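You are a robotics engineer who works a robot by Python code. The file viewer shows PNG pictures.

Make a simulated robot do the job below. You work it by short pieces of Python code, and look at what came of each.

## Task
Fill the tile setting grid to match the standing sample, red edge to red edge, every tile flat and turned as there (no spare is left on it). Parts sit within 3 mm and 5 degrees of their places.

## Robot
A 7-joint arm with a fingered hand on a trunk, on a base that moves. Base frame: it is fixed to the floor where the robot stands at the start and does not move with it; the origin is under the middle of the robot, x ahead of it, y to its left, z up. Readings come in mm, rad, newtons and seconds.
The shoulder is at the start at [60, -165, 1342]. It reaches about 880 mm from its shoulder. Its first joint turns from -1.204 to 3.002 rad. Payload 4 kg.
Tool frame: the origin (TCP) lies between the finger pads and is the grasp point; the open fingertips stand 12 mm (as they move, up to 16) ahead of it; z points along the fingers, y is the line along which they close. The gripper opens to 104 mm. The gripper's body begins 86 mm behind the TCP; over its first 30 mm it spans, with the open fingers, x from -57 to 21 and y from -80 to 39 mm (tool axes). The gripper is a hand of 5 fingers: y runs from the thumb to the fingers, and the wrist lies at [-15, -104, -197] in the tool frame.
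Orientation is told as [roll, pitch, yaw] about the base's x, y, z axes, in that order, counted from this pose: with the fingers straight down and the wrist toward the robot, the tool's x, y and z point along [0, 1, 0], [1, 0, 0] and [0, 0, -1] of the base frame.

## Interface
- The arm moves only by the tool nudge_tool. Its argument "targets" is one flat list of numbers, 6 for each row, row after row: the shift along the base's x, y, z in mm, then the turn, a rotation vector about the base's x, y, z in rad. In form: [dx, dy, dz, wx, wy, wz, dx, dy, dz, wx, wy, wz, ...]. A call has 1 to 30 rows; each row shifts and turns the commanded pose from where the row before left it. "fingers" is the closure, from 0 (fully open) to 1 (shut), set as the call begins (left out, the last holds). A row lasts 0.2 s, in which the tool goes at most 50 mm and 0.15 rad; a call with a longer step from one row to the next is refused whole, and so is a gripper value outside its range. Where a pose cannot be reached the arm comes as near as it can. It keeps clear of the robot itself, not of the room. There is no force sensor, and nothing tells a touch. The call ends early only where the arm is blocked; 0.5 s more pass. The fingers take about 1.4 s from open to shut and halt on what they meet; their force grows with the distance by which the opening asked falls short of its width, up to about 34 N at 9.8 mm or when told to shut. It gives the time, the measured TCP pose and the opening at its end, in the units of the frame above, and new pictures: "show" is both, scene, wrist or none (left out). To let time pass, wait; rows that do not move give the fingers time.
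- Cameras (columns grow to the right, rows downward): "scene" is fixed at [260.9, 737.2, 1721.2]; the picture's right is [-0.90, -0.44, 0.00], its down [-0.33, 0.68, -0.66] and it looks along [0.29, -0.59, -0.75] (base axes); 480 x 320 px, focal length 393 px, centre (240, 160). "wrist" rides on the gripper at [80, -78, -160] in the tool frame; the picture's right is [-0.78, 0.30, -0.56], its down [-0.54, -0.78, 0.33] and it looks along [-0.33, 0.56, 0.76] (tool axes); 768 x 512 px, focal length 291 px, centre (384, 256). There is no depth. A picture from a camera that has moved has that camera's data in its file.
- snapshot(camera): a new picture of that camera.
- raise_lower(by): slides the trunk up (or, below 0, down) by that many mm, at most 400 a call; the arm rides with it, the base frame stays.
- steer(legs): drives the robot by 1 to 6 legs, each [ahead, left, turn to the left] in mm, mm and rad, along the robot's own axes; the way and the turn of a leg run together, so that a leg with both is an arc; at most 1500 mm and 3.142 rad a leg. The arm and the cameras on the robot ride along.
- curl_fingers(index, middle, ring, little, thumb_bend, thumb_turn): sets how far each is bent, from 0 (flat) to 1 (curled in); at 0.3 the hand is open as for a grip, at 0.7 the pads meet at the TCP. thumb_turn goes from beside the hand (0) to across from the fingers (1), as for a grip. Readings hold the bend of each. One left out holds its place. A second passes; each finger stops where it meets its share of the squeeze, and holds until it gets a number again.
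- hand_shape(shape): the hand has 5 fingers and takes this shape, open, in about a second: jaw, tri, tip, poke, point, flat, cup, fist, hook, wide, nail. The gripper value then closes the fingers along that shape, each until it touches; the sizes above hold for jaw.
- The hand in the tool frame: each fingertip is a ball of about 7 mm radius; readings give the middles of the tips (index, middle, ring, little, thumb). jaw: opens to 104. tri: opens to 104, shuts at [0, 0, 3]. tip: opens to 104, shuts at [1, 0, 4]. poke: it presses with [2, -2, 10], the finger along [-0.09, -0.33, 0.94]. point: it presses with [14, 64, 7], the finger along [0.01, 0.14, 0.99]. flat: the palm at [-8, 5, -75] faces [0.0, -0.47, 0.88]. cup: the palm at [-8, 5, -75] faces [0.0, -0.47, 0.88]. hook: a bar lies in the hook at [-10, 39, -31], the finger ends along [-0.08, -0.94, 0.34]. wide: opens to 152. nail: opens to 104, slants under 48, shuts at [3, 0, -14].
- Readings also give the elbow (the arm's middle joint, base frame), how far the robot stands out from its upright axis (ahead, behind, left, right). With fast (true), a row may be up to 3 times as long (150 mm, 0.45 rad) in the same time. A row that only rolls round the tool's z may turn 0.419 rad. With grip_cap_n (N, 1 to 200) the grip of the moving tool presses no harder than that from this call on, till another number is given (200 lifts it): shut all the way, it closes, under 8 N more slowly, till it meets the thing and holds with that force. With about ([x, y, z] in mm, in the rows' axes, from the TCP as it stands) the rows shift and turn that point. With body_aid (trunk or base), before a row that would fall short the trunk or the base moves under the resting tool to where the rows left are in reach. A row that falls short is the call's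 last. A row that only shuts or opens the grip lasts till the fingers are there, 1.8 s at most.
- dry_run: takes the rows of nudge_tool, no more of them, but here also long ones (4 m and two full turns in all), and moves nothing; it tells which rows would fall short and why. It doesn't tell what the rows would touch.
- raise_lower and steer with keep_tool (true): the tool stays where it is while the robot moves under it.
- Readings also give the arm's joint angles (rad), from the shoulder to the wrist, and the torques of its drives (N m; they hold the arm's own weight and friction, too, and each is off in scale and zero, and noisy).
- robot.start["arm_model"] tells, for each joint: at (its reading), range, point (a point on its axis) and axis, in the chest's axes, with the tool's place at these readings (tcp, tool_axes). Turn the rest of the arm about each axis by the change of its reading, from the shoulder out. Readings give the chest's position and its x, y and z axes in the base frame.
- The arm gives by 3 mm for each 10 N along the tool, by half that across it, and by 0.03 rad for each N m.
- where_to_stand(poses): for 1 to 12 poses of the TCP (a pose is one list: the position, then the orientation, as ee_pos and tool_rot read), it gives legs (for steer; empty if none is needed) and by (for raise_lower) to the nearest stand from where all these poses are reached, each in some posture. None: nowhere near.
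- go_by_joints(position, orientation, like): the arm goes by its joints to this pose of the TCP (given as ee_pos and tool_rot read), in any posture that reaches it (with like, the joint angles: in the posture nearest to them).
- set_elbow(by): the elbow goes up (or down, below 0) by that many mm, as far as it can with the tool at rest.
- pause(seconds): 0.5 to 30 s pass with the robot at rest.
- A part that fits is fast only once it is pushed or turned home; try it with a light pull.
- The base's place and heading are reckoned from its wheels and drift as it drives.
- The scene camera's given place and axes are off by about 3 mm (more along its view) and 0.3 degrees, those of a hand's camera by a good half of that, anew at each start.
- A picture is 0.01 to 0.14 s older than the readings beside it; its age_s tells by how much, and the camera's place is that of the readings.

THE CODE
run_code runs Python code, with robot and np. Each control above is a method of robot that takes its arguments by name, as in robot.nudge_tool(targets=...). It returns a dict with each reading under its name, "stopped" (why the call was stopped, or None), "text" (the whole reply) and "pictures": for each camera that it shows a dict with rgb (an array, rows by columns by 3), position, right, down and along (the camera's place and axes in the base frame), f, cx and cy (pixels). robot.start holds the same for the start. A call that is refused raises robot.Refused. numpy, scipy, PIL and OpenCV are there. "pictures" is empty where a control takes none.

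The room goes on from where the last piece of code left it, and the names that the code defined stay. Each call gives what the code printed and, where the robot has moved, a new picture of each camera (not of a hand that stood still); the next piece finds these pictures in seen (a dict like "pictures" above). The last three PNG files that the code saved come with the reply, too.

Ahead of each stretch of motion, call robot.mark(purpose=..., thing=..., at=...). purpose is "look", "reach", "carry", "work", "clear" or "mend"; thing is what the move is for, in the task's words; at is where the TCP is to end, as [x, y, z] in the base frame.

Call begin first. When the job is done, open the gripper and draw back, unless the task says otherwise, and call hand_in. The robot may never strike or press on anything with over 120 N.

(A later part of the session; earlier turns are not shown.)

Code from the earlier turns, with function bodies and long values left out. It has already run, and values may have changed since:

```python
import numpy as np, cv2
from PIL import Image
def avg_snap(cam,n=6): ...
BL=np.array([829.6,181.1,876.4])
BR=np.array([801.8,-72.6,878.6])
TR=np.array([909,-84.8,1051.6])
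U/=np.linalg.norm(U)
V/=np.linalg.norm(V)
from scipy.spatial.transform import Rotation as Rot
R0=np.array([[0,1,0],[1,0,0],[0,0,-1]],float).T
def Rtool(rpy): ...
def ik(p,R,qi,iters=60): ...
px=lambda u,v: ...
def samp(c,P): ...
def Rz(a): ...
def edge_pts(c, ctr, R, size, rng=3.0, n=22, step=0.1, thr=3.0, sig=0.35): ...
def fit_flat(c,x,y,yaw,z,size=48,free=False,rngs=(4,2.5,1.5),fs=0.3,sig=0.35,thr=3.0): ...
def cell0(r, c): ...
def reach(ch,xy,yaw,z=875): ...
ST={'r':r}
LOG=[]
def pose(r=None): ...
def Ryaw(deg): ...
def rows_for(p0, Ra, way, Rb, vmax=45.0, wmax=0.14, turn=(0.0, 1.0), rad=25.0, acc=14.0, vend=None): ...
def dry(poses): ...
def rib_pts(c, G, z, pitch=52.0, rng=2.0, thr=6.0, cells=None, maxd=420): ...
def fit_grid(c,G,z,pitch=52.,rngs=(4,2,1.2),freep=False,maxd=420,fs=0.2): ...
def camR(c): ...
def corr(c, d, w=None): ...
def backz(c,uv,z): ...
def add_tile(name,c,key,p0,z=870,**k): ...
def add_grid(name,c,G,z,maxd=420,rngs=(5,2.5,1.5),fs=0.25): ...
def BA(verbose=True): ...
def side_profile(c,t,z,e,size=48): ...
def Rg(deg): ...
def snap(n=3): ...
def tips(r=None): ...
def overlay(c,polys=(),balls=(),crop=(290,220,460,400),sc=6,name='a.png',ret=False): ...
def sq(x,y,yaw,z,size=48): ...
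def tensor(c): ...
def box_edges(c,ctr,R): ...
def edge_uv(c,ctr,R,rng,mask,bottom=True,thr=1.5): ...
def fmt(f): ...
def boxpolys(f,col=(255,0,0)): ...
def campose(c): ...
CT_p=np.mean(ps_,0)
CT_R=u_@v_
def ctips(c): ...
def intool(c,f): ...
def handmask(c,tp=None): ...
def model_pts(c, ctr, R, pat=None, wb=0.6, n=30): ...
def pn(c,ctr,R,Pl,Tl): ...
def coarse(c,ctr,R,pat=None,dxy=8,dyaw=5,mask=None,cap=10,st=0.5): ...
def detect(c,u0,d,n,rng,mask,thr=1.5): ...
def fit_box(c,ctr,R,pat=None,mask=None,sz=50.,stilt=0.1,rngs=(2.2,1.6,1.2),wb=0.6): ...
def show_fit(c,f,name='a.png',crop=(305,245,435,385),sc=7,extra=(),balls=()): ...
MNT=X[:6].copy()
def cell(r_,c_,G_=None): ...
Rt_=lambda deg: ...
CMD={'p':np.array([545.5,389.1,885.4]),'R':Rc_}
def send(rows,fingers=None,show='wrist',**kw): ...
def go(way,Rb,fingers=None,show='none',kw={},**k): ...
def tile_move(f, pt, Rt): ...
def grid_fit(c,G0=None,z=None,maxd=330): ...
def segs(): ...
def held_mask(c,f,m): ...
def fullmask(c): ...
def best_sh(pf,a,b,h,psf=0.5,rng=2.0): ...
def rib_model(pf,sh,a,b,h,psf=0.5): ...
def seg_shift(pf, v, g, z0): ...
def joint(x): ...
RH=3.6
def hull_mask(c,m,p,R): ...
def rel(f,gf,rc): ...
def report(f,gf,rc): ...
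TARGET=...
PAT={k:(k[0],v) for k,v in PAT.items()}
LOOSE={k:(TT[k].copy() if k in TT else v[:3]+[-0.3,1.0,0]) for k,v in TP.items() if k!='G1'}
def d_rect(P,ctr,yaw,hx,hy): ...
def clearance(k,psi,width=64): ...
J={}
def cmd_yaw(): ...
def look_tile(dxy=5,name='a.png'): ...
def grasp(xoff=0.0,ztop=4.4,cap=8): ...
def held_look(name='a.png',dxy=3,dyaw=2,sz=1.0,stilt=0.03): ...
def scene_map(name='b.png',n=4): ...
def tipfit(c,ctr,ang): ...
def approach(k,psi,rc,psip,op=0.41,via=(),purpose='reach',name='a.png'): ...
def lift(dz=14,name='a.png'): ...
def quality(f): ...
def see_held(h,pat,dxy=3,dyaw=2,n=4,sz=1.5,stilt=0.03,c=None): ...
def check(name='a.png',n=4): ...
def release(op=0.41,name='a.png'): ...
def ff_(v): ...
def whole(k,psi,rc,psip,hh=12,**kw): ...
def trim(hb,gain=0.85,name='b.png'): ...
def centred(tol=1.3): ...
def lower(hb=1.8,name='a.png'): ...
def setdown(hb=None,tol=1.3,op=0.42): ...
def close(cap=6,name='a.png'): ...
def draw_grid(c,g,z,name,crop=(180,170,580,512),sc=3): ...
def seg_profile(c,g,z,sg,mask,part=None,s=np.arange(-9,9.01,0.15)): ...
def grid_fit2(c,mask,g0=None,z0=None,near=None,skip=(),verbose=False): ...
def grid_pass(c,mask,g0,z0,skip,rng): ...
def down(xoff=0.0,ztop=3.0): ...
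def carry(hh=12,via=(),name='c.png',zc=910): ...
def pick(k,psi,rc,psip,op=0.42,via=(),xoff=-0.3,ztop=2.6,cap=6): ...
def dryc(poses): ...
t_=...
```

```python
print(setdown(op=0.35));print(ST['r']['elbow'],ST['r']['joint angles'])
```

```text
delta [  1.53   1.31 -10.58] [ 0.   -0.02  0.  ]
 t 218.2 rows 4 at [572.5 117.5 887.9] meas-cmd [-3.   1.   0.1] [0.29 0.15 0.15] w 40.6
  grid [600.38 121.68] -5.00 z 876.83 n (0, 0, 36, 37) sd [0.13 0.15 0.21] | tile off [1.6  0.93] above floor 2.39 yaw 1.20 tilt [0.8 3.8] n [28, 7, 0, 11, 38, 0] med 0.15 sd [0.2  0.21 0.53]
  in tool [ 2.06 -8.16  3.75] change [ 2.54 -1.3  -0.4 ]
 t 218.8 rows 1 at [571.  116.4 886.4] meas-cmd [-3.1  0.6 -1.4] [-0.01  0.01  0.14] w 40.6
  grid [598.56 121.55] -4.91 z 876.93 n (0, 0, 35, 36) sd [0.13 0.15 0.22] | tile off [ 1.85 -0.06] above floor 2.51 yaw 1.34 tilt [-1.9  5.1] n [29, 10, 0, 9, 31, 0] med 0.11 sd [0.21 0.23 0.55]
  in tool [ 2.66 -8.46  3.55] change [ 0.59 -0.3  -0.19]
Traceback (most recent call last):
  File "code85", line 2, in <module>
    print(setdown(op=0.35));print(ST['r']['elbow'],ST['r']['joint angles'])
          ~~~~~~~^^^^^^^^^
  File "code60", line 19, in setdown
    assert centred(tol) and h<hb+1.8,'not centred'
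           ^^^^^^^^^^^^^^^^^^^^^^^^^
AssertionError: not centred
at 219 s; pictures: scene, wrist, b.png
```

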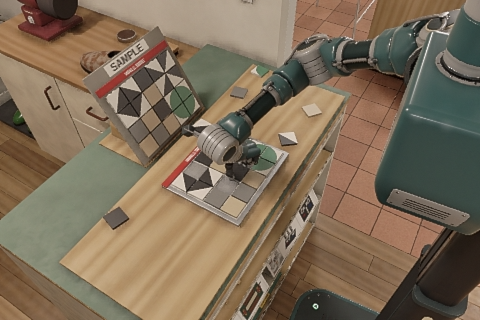

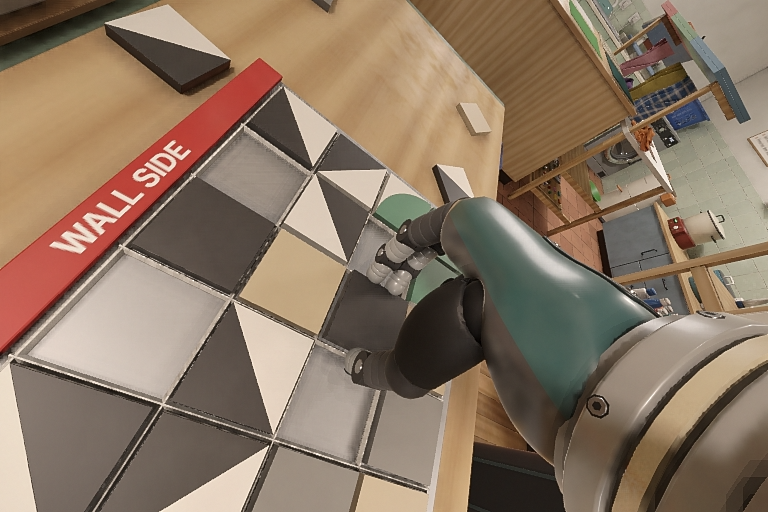

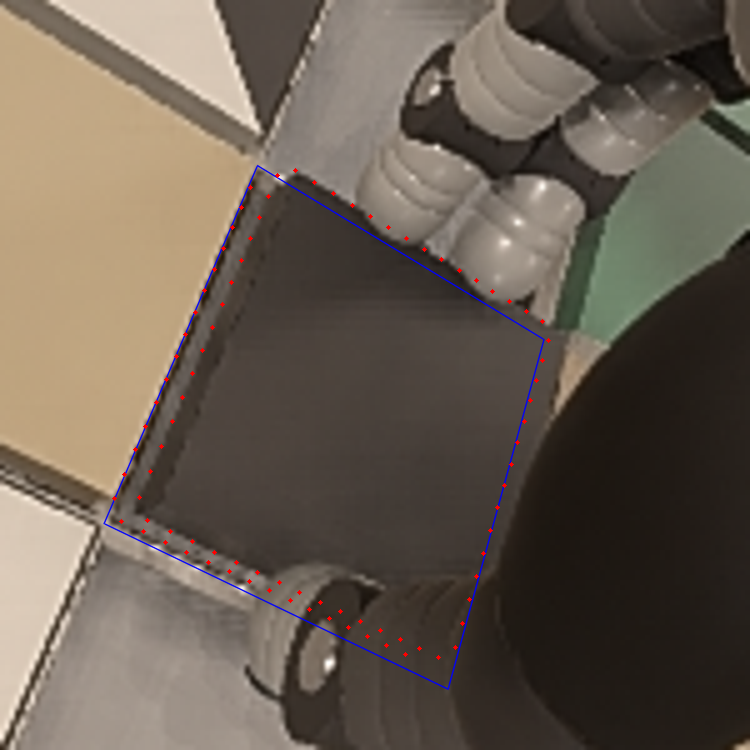

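```python
p,R=campose(J['c'])
print('tool yaw', np.degrees(np.arctan2(R[1,0],R[0,0])))
Jh_wrong=J['h']
J['h']=(np.array([-0.48,-6.86,4.15]), R.T@Rz(np.radians(-6.0)))
held_look('a.png',dxy=0,dyaw=0,sz=0.6,stilt=0.01)
overlay(J['c'],crop=(295,235,445,385),sc=5,name='b.png')
```

```text
tool yaw -6.389622934874659
  grid [598.53 121.56] -4.91 z 876.93 n (0, 0, 36, 37) sd [0.13 0.15 0.22] | tile off [-1.66 -0.77] above floor 2.12 yaw -0.55 tilt [0.7 0. ] n [24, 4, 4, 9, 40, 0] med 0.14 sd [0.2  0.21 0.46]
  in tool [-0.42 -7.    3.91] change [ 0.06 -0.14 -0.24]
at 219 s; pictures: a.png, b.png
```

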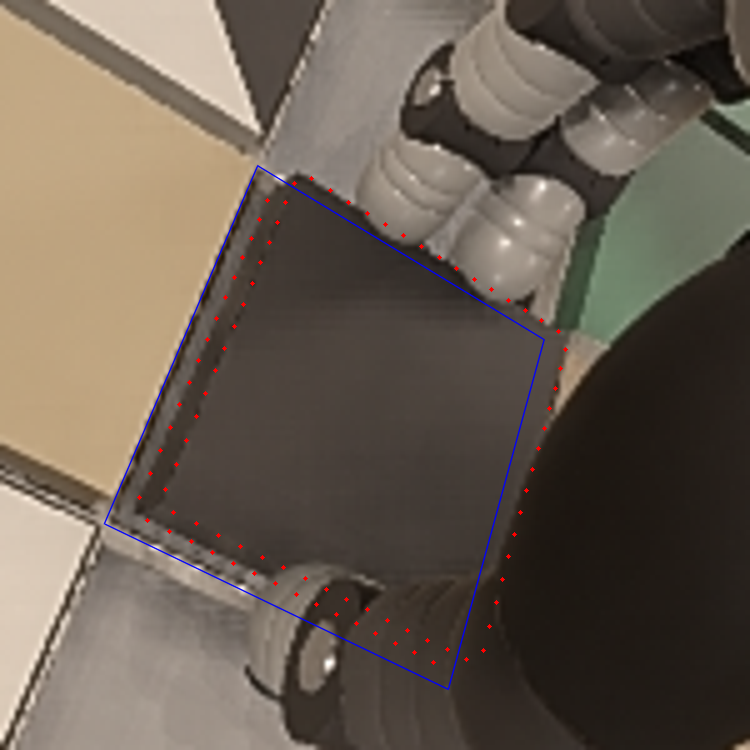

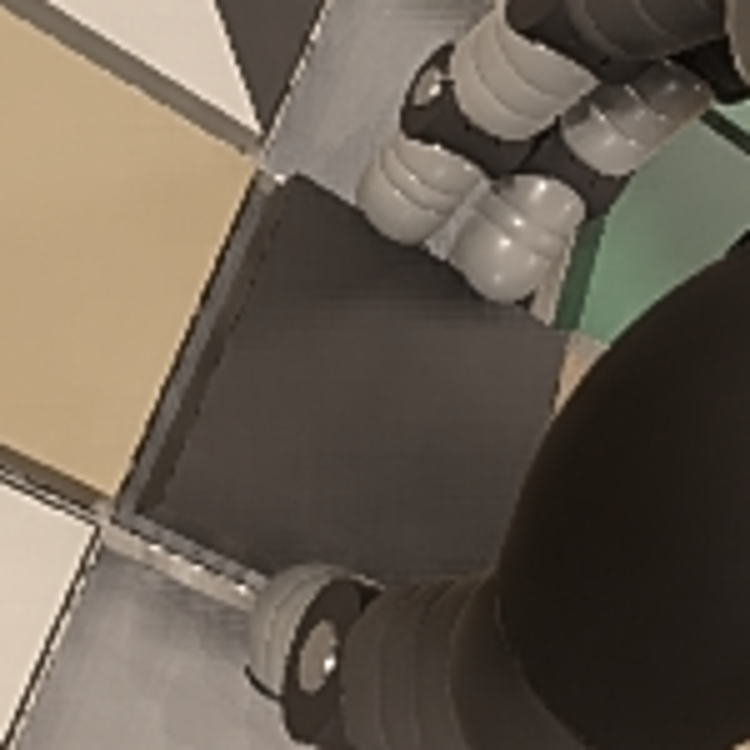

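```python
def trim(hb,gain=0.85,name='b.png'):
    d,h,dy=rel(J['f'],J['gf'],J['rc']);dv=-Rz(J['gf']['g'][2])[:2,:2]@d*gain
    send([[dv[0],dv[1],min(0,hb-h)*0.7,0,0,-np.radians(dy)*0.8 if abs(dy)>0.5 else 0]],show='none');held_look(name,dxy=0,sz=0.6,stilt=0.01)
def lower(hb=1.8,name='a.png'):
    rc=J['rc'];gf=J['gf'];xy=cell(*rc,gf['g']);pt=np.r_[xy,gf['zf'](xy)-RH+hb]
    Rt=Rz(gf['g'][2]+J['q']*np.pi/2);f=J['f'];p,R=campose(J['c'])
    rv=Rot.from_matrix(Rt@f['R'].T).as_rotvec();t_=np.linalg.norm(rv[:2]);rv[:2]*=max(0,t_-np.radians(1.5))/max(t_,1e-9)
    if abs(rv[2])<np.radians(0.25):rv[2]=0
    D=Rot.from_rotvec(rv).as_matrix();bot=f['p']-f['R'][:,2]*8
    pc=CMD['p']+(pt+D@(p-bot)-p);Rb=D@CMD['R']
    print('  delta',(pc-CMD['p']).round(2),np.degrees(rv).round(2));dz=CMD['p'][2]-pc[2]
    assert np.linalg.norm((pc-CMD['p'])[:2])<5 and -1<dz<16
    go([pc+[0,0,dz*0.75],pc],Rb,turn=(0,0.4),rad=1.2,vmax=3.5,acc=3)
    held_look(name,dxy=0,sz=0.6,stilt=0.015)
robot.mark(purpose="carry",thing="dark tile",at=[float(x) for x in CMD['p']+[1.4,0.5,0]])
trim(3.0,gain=0.9)
print(centred(1.3))
```

```text
t 219.2 rows 1 at [572.4 115.4 887.1] meas-cmd [-3.3 -1.  -0.7] [-0.06  0.07  0.21] w 40.6
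  grid [599.79 120.81] -4.99 z 876.81 n (0, 0, 37, 38) sd [0.13 0.15 0.22] | tile off [-1.   -0.77] above floor 2.37 yaw -0.14 tilt [ 0.9 -0.1] n [27, 6, 1, 9, 39, 0] med 0.13 sd [0.2  0.21 0.47]
  in tool [-0.5  -6.8   4.06] change [-0.08  0.2   0.15]
True
at 219 s; pictures: scene, wrist, b.png
```

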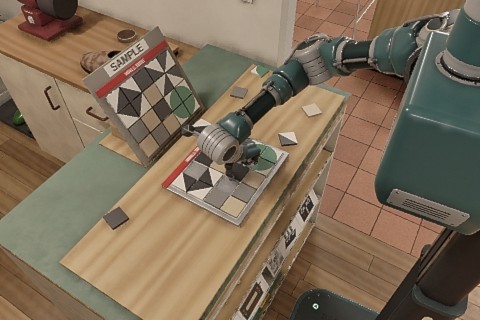

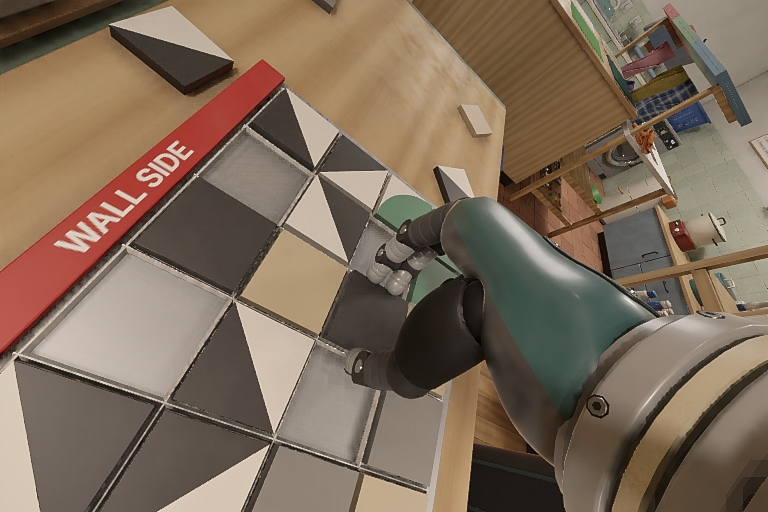

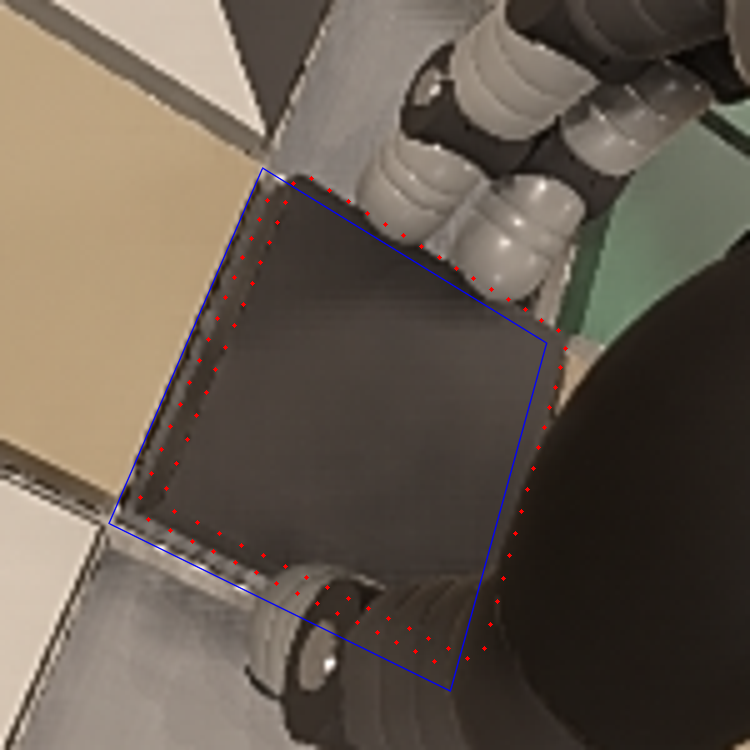

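```python
release(0.35,'c.png')
```

```text
t 220.7 rows 1 at [573.3 116.5 887.3] meas-cmd [-2.4  0.1 -0.5] [-0.08 -0.04  0.33] w 67.8
  tips [[9.4, 41.1, 3.8], [-7.7, 40.1, 3.5], [-0.3, -42.0, 2.9]]
  seated fit: off [-0.45  0.53] yaw 0.30 med 0.16 [25, 4, 5, 30, 0, 0] [-0.02, -0.37, -0.04, -0.05, None, None] grid n (0, 0, 35, 36)
at 221 s; pictures: scene, wrist, c.png
```

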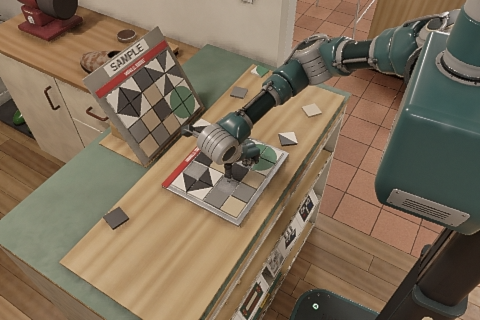

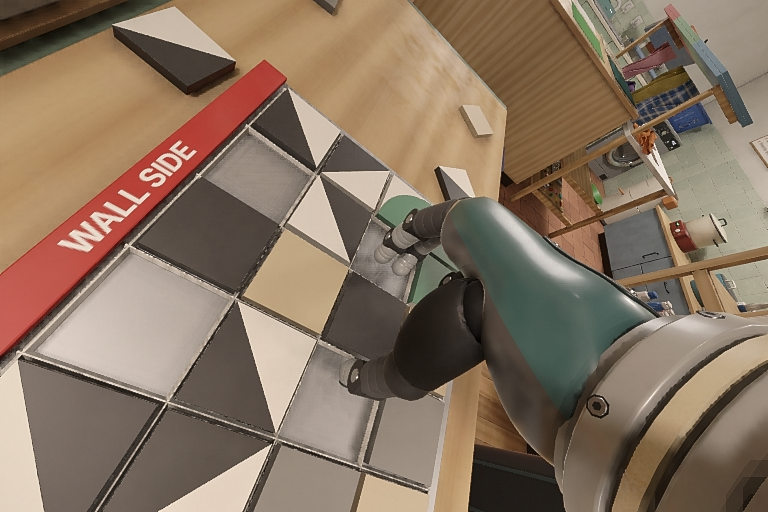

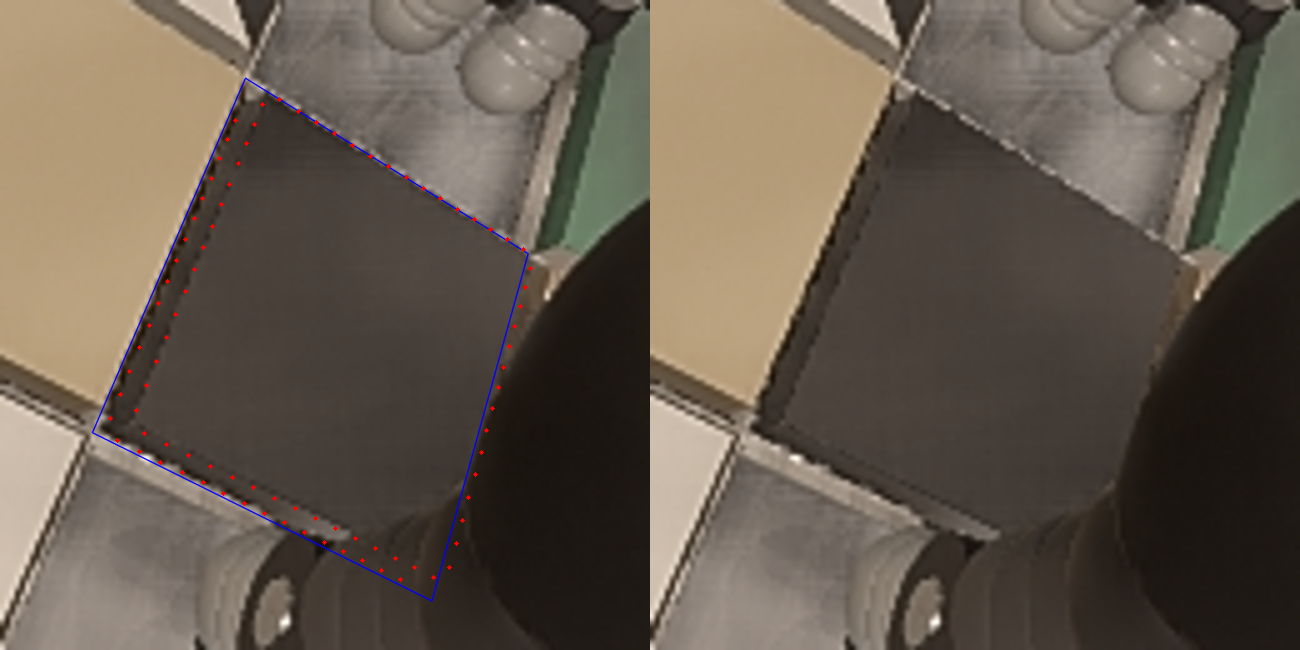

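```python
print(PAT.get('H5'),TARGET[(0,3)],cell(0,3))
t=LOOSE['H5']
print(dryc([([574,116,912],-95),([t[0]-25,t[1]+15,913],-101.7),([t[0],t[1],894],-101.7),([t[0],t[1],872],-101.7),([t[0],t[1],910],-101.7),([*cell(0,3),900],-95),([*cell(0,3),892],-95)]))
print(ST['r']['joints'] if 'joints' in ST['r'] else list(ST['r'].keys()))
print(clearance('H5',-101.7,60))
```

```text
('H', (-1, 1)) ('H', (-1, 1)) [671.52219834  62.46360389]
every row is in reach

['stopped', 'text', 'time', 'ee_pos', 'tool_rot', 'width', 'shape', 'bend', 'fingertips', 'joint angles', 'joint torques', 'elbow', "joints allow a turn about the tool's z of", 'trunk travel left (down, up)', 'robot x, y, heading', 'stands out', 'chest position', 'chest axes', 'pictures']
index:grid 43 middle:grid 25 thumb:grid 41
at 221 s; pictures: scene, wrist
```

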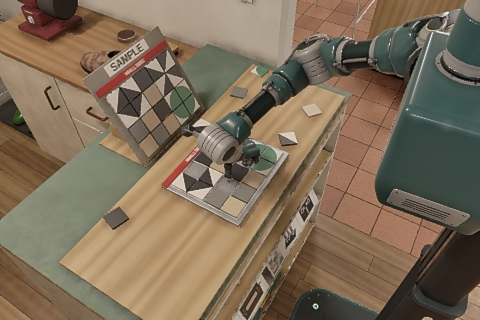

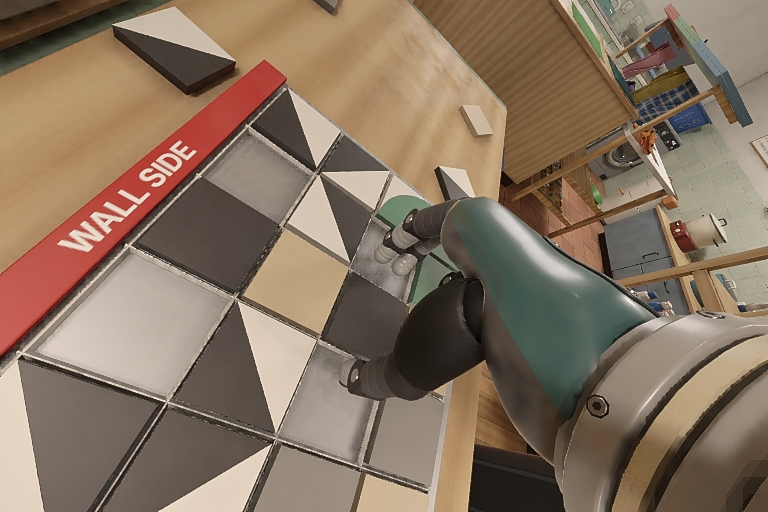

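```python
import types
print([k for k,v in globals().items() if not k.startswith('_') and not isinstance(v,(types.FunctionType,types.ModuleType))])
print(ST['r']['joint angles'])
```

```text
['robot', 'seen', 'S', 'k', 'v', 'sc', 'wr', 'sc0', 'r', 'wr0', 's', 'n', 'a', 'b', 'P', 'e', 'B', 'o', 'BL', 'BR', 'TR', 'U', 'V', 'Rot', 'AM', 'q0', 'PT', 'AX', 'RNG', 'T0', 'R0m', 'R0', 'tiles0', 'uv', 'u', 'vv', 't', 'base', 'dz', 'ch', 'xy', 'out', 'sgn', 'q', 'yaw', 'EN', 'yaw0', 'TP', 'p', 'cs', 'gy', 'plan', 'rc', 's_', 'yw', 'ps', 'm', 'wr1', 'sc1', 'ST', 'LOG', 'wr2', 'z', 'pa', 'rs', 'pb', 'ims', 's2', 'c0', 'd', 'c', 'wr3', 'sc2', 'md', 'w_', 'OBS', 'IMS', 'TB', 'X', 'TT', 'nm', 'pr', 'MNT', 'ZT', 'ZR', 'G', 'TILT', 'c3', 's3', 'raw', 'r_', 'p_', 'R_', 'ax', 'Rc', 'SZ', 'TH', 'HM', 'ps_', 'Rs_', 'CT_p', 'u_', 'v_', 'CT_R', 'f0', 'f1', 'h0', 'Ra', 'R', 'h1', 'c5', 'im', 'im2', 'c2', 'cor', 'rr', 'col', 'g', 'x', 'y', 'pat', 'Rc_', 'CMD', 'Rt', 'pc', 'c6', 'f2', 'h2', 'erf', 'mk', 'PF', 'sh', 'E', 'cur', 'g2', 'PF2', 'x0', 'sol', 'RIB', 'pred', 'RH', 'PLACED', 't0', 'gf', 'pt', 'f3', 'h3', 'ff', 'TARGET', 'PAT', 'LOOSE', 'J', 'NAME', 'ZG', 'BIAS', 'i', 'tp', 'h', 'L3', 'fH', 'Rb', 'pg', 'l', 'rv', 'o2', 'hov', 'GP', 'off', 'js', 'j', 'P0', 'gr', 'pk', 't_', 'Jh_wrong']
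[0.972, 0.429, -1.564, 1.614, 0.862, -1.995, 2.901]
at 221 s; pictures: none, as the robot has not moved
```

```python
print(BL,BR,TR,U,V)
nrm=np.cross(U,V);nrm/=np.linalg.norm(nrm)
if nrm[0]>0:nrm=-nrm
for z in (872,894,913):
    cp=np.r_[t[:2],z]+Ryaw(-101.7)@np.array([80,-78,-160.])
    print(z,cp.round(0),'dist from face',((cp-BL)@nrm).round(1))
print(nrm)
```

```text
[829.6 181.1 876.4] [801.8 -72.6 878.6] [ 909.   -84.8 1051.6] [-0.10892219 -0.99401291  0.00861974] [ 0.52578288 -0.05983723  0.84851156]
872 [ 852.   61. 1032.] dist from face 51.9
894 [ 852.   61. 1054.] dist from face 63.5
913 [ 852.   61. 1073.] dist from face 73.6
[-0.84295389  0.09695824  0.52917657]
at 221 s; pictures: none, as the robot has not moved
```

```python
approach('H5',-101.7,(0,3),-95,op=0.42,name='a.png')
s_,_=avg_snap('scene',4)
Image.fromarray(np.uint8(np.clip(s_['rgb'],0,255))).crop((100,40,300,200)).resize((1000,800),Image.LANCZOS).save('b.png')
```

```text
H5 psi -101.7 q 0 index:grid 43 middle:grid 25 thumb:grid 41
 t 222.9 rows 9 at [755.9  -2.1 893.9] meas-cmd [-1.8 -2.5 -0.1] [-0.06  0.3   0.32] w 60.0
  score 0.61 p [757.94  -1.65 869.36] yaw -10.89 tilt [0. 0.] n [30, 10, 24, 30, 45, 30] med 0.08 sd [0.16 0.12 0.32] moved [ 0.2 -2.1] in tool [ 1.4 -0.7 25.2]
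at 223 s; pictures: scene, wrist, a.png, b.png
```

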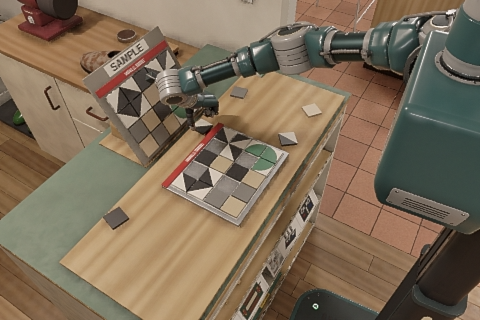

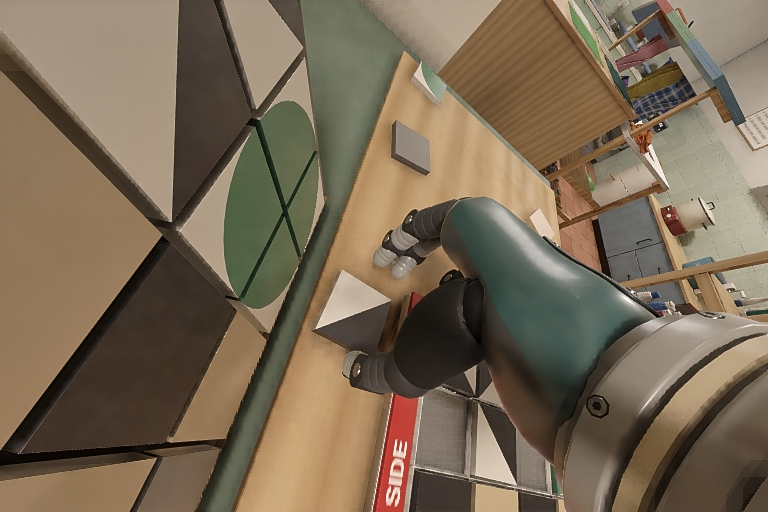

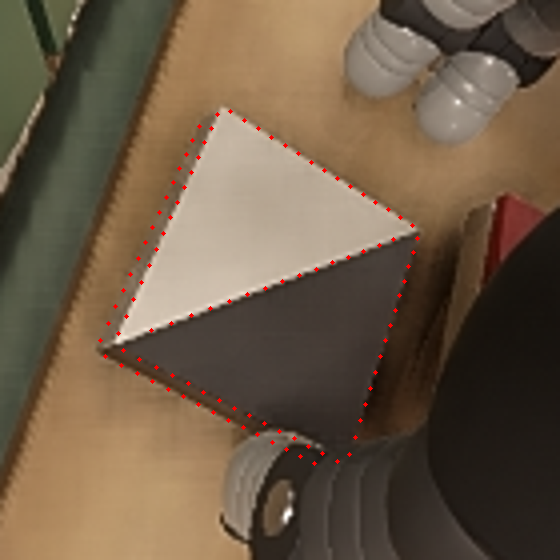

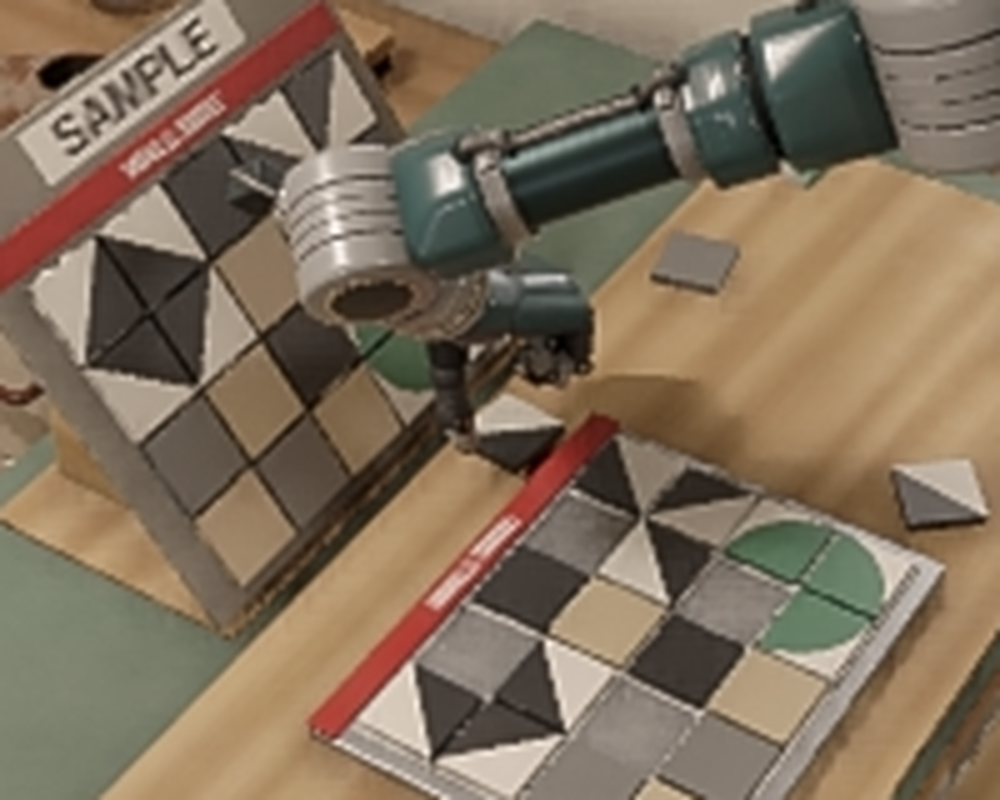

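```python
c=J['c']
polys=[]
Lw=np.linalg.norm(BR-BL);Lh=np.linalg.norm(TR-BR);print(Lw,Lh)
for i in range(6):
    a_=BL+(BR-BL)*i/5
    polys.append((np.array([a_,a_+(TR-BR)*0.6]),(255,0,0)))
for j in range(3):
    polys.append((np.array([BL+(BR-BL)*0.3+(TR-BR)*j/4,BR+(TR-BR)*j/4]),(255,0,0)))
overlay(c,polys,crop=(0,0,500,512),sc=2,name='a.png')
print(ST['r']['fingertips'],ST['r']['joint angles'])
```

```text
255.22807447457657 203.88643898013416
[[8.9, 36.5, 3.6], [-8.2, 37.4, 3.6], [-24.7, -6.7, -55.1], [-35.6, -7.6, -60.9], [-0.7, -37.8, 3.1]] [1.143, 0.305, -1.525, 0.792, 0.859, -1.679, 2.347]
at 223 s; pictures: a.png
```

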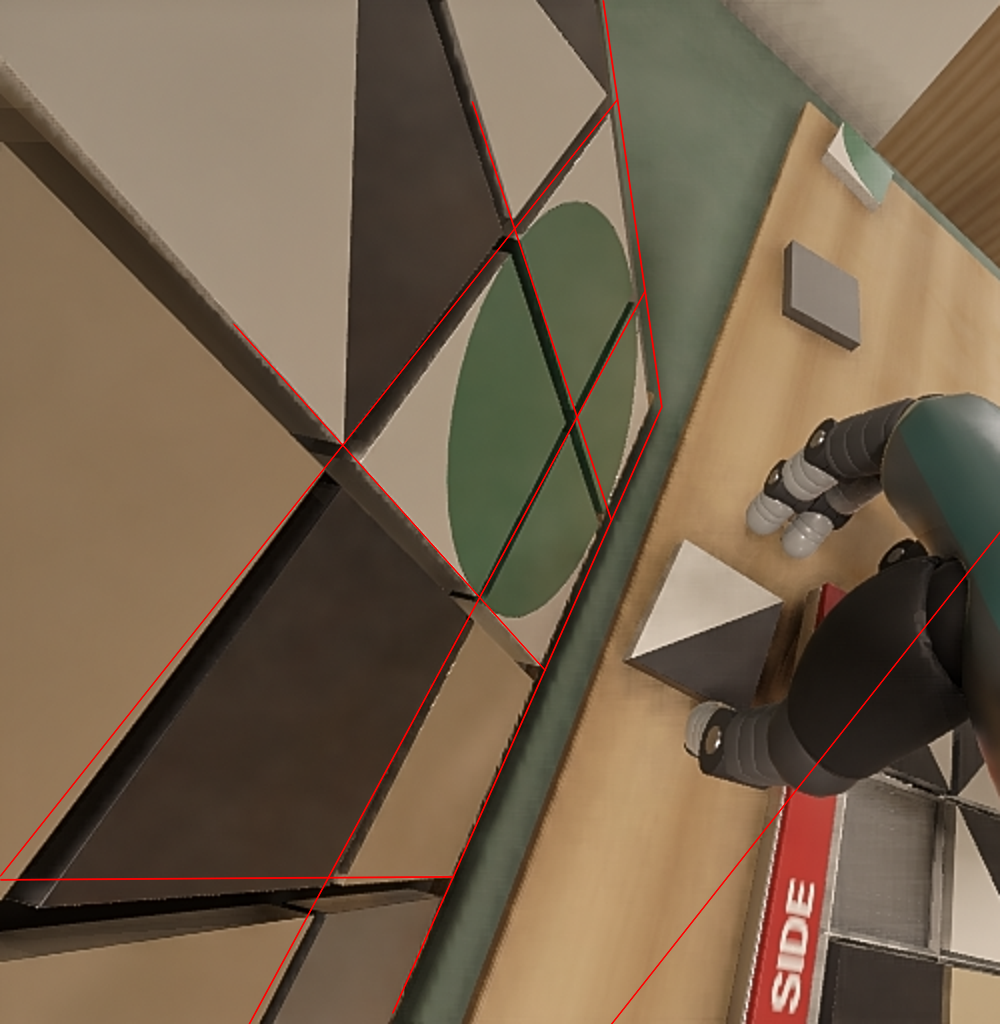

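```python
down(-0.3,2.6);close(cap=6,name='b.png')
print(ST['r']['width'],J['h'][0])
```

```text
z by picture 871.39
 t 224.0 rows 4 at [7.585e+02 2.000e-01 8.709e+02] meas-cmd [-0.5 -0.3 -0.8] [0.18 0.02 0.05] w 60.0
  down: score 0.58 in tool [-0.99  0.38  3.08] [30, 15, 2, 30, 39, 30] sd [0.17 0.14 0.34] cmd z 871.70
 t 225.5 rows 1 at [7.586e+02 6.000e-01 8.712e+02] meas-cmd [-0.4  0.1 -0.5] [0.18 0.02 0.1 ] w 43.0
  tips [[7.6, 27.9, 4.0], [-8.8, 27.4, 4.1], [-25.0, -6.4, -60.0], [-36.5, -7.2, -64.9], [0.1, -31.0, 3.5]] [0.54, 0.54, 0.98, 0.99, 0.53, 1.0]
  gripped p [757.67   2.39 868.88] yaw -11.16 tilt [-0.  -0.2] n [30, 7, 2, 11, 30, 30] med 0.08 sd [0.2  0.15 0.4 ] in tool [-0.93 -2.65  3.17]
43.0 [-0.93111517 -2.65123538  3.16554047]
at 226 s; pictures: scene, wrist, b.png
```

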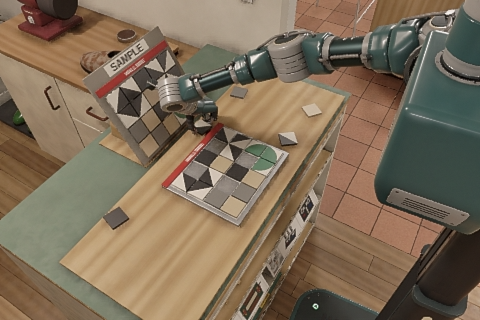

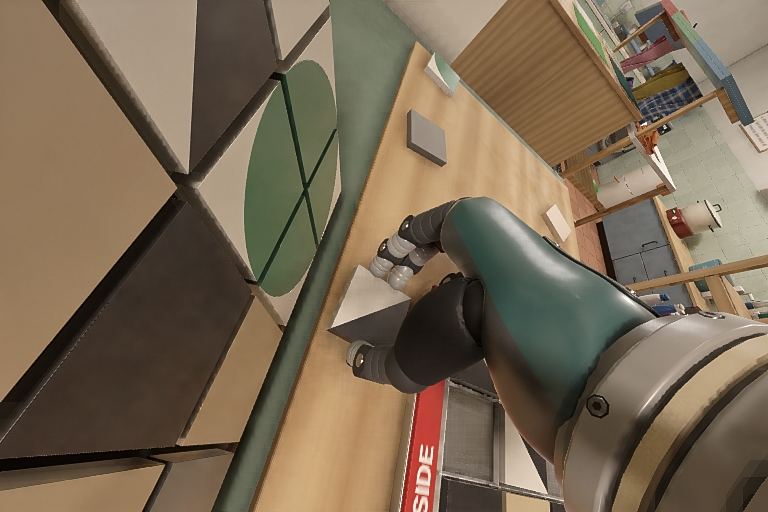

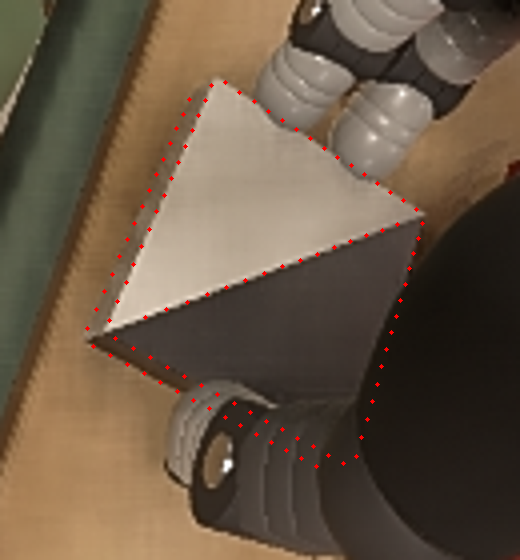

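```python
carry(hh=15,name='c.png')
```

```text
t 228.2 rows 11 at [672.5  58.1 899.4] meas-cmd [-1.2 -0.7 -0.3] [0.3  0.11 0.23] w 42.2
  grid [598.45 120.08] -4.95 z 877.01 n (0, 0, 15, 16) sd [0.34 0.2  0.39] | tile off [-0.73 -1.88] above floor 15.64 yaw 0.66 tilt [1.  0.4] n [30, 6, 5, 11, 40, 30] med 0.08 sd [0.27 0.24 0.62]
  in tool [-1.13 -3.17  3.29] change [-0.2  -0.52  0.12]
at 228 s; pictures: scene, wrist, c.png
```

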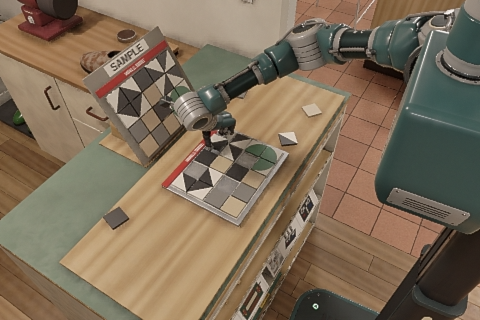

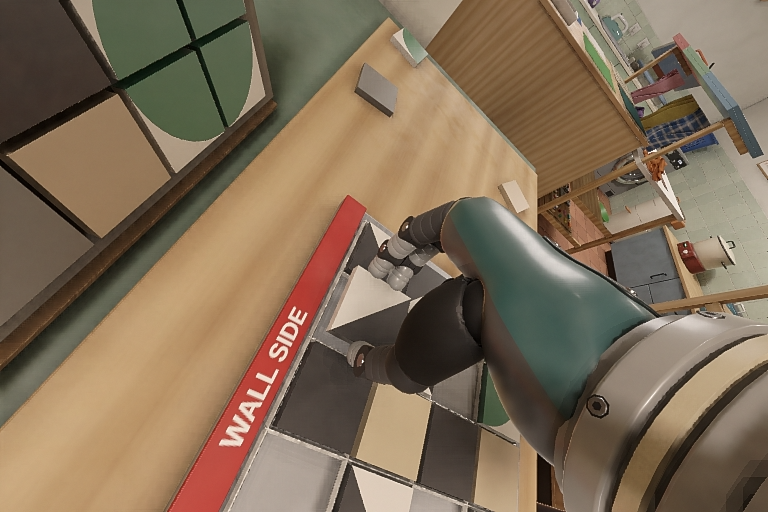

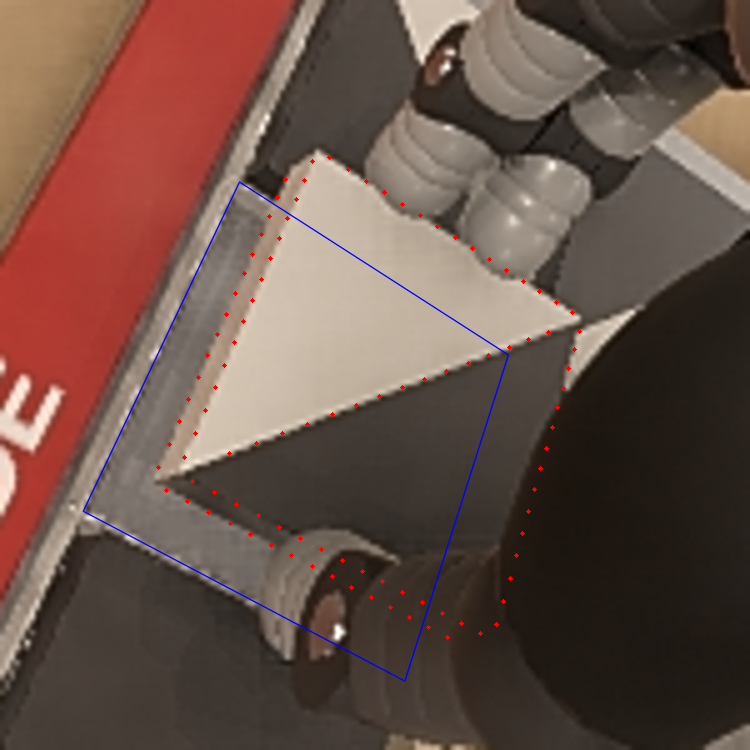

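```python
gf=J['gf']
draw_grid(J['c'],gf['g'],gf['zf'](cell(0,3)),'a.png',crop=(190,180,530,512),sc=3)
```

```text
at 228 s; pictures: a.png
```

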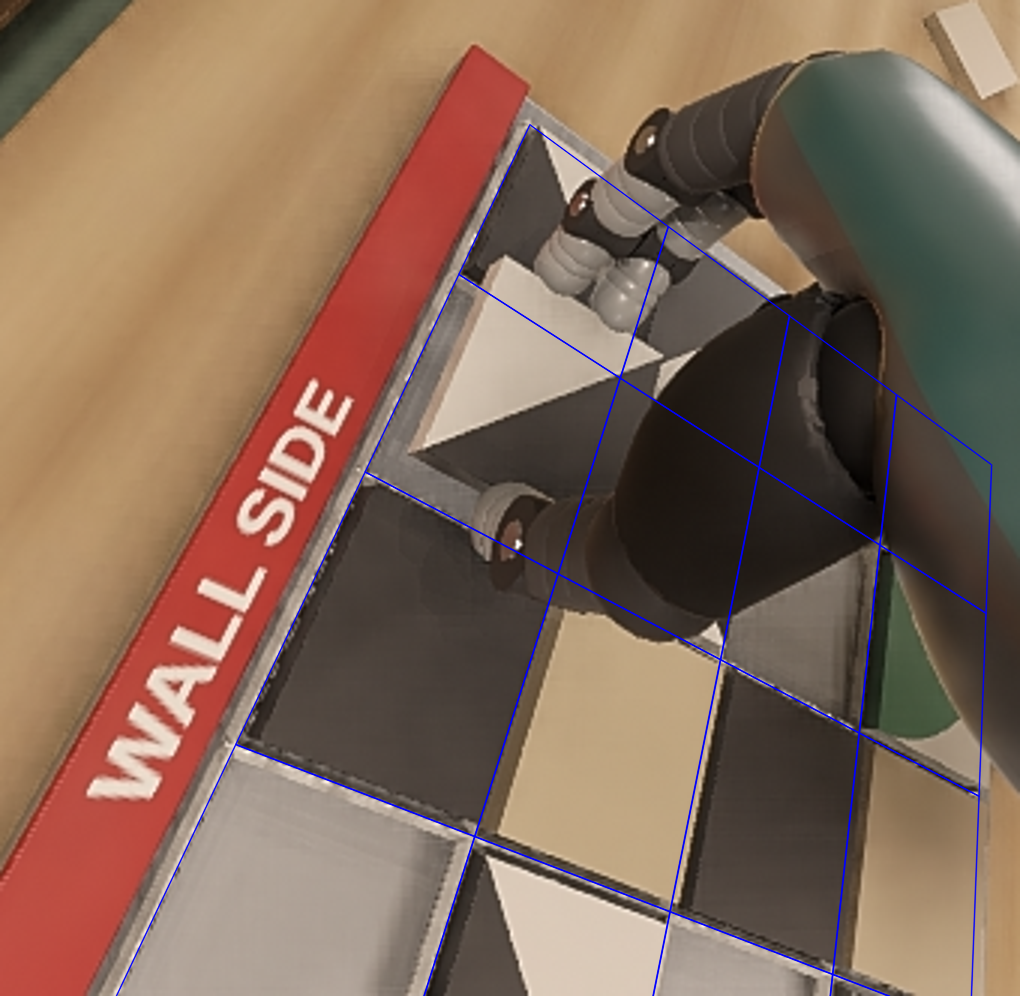

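```python
lower(8.3,name='b.png');print(centred(0.9))
```

```text
delta [ 0.85  1.8  -7.34] [ 0.   -0.   -0.67]
 t 229.1 rows 3 at [674.4  59.1 893.6] meas-cmd [-0.2 -1.5  1.2] [0.2  0.17 0.09] w 42.0
  grid [600.06 120.71] -4.96 z 876.65 n (0, 0, 14, 15) sd [0.36 0.2  0.39] | tile off [-0.15  0.48] above floor 9.06 yaw 0.75 tilt [1.  0.4] n [29, 5, 5, 13, 39, 30] med 0.08 sd [0.2  0.18 0.45]
  in tool [-1.29 -3.12  3.41] change [-0.16  0.05  0.12]
True
at 229 s; pictures: scene, wrist, b.png
```

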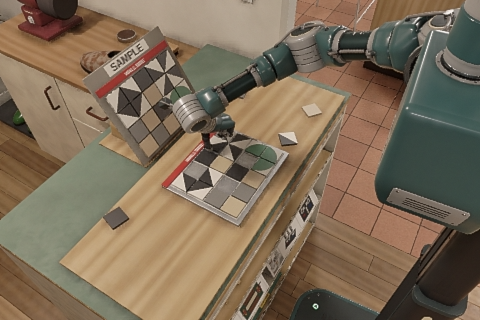

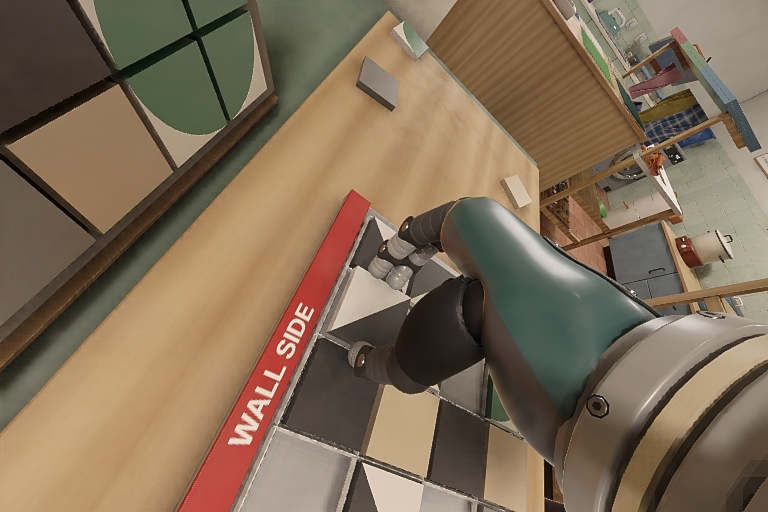

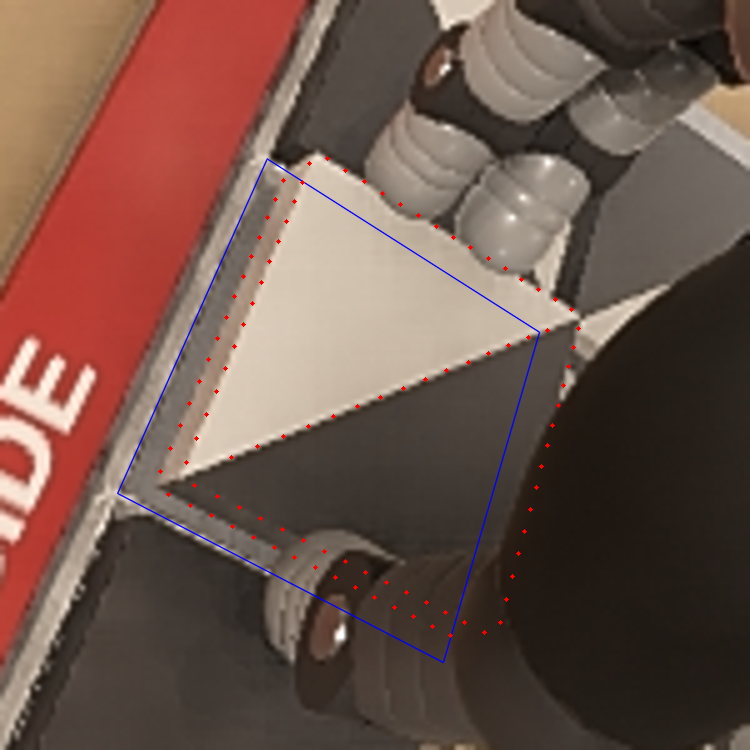

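```python
release(0.42,'c.png')
```

```text
t 230.6 rows 1 at [672.8  58.8 893.2] meas-cmd [-1.8 -1.8  0.8] [0.2  0.17 0.09] w 61.5
  tips [[9.3, 36.9, 4.5], [-8.8, 36.4, 4.2], [-0.5, -37.9, 2.9]]
  seated fit: off [-0.17  0.57] yaw -0.22 med 0.17 [30, 9, 18, 30, 0, 30] [0.06, -0.32, -0.25, 0.11, None, 0.22] grid n (0, 0, 12, 13)
at 231 s; pictures: scene, wrist, c.png
```

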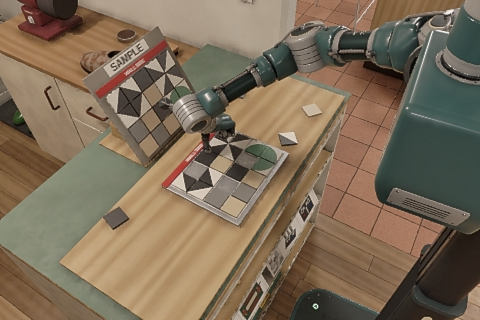

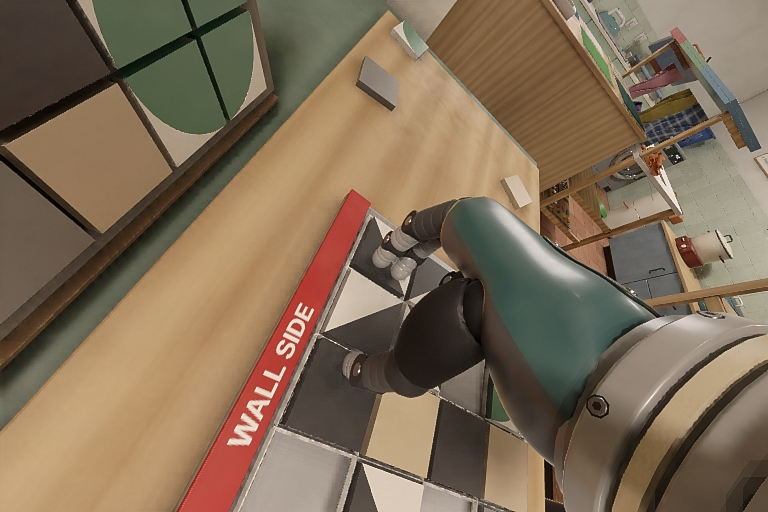

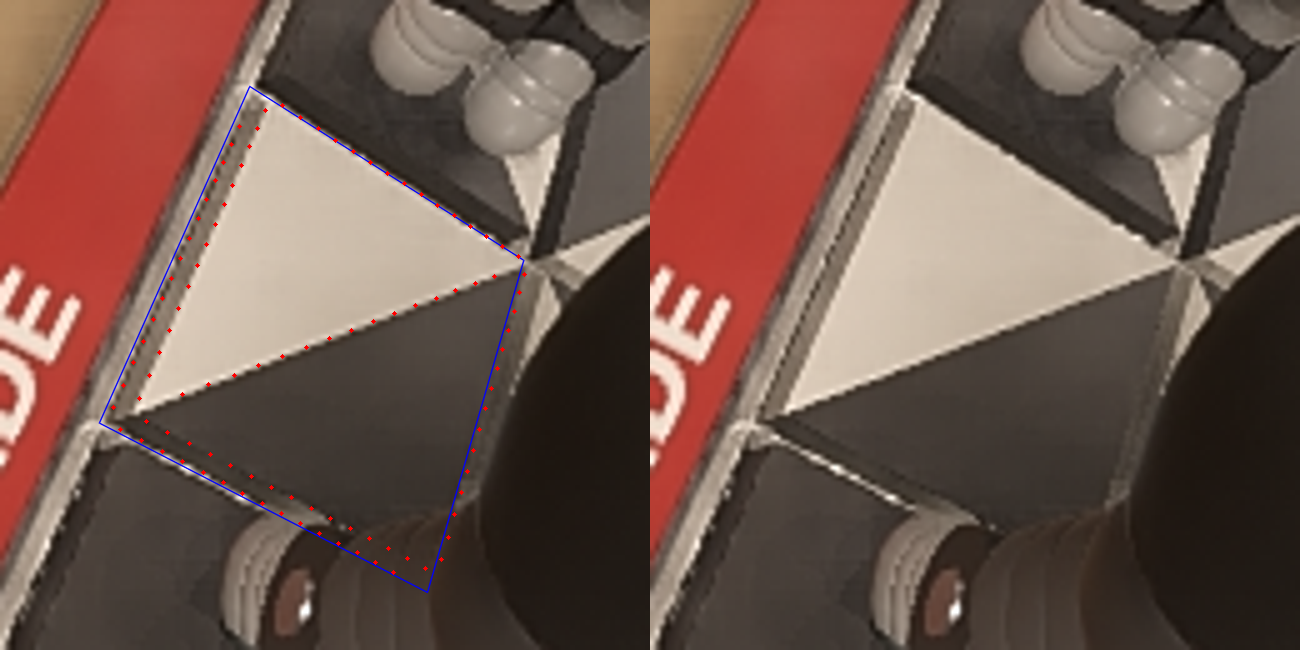

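```python
def cam_from_log(r):
    R=Rot.from_euler('xyz',r['tool_rot']).as_matrix()@R0
    p=np.array(r['ee_pos']);Rc=R@CT_R
    raw=dict(J['cc']['raw']);raw['position']=p+R@CT_p;raw['right'],raw['down'],raw['along']=Rc[:,0],Rc[:,1],Rc[:,2]
    return raw
rs=[r for r in LOG if abs(r['time']-220.7)<0.06][0]
cA=corr(cam_from_log(rs),MNT);cB=J['cc']
def ray_(c,u,v):
    d=np.array(c['along'])+np.array(c['right'])*(u-c['cx'])/c['f']+np.array(c['down'])*(v-c['cy'])/c['f'];return np.array(c['position']),d/np.linalg.norm(d)
def tri_(a,b):
    A=np.zeros((3,3));bb=np.zeros(3)
    for o,d in (a,b):
        M=np.eye(3)-np.outer(d,d);A+=M;bb+=M@o
    return np.linalg.solve(A,bb)
print(tri_(ray_(cA,265,60),ray_(cB,352,190)),tri_(ray_(cA,287,76),ray_(cB,370,204)))
print(clearance('H8',-55.2,60))
t=LOOSE['H8']
print(dryc([([674,60,917],-95),([t[0]+25,t[1]+15,913],-55),([t[0],t[1],872],-55),([t[0],t[1],910],-55),([*cell(0,1),900],-5),([*cell(0,1),892],-5)]))
```

```text
[713.84862637 -28.22487626 878.12912184] [695.93200852 -24.94644307 880.27977587]
index:grid 73 middle:B4 84 thumb:grid 19
every row is in reach
at 231 s; pictures: scene, wrist
```

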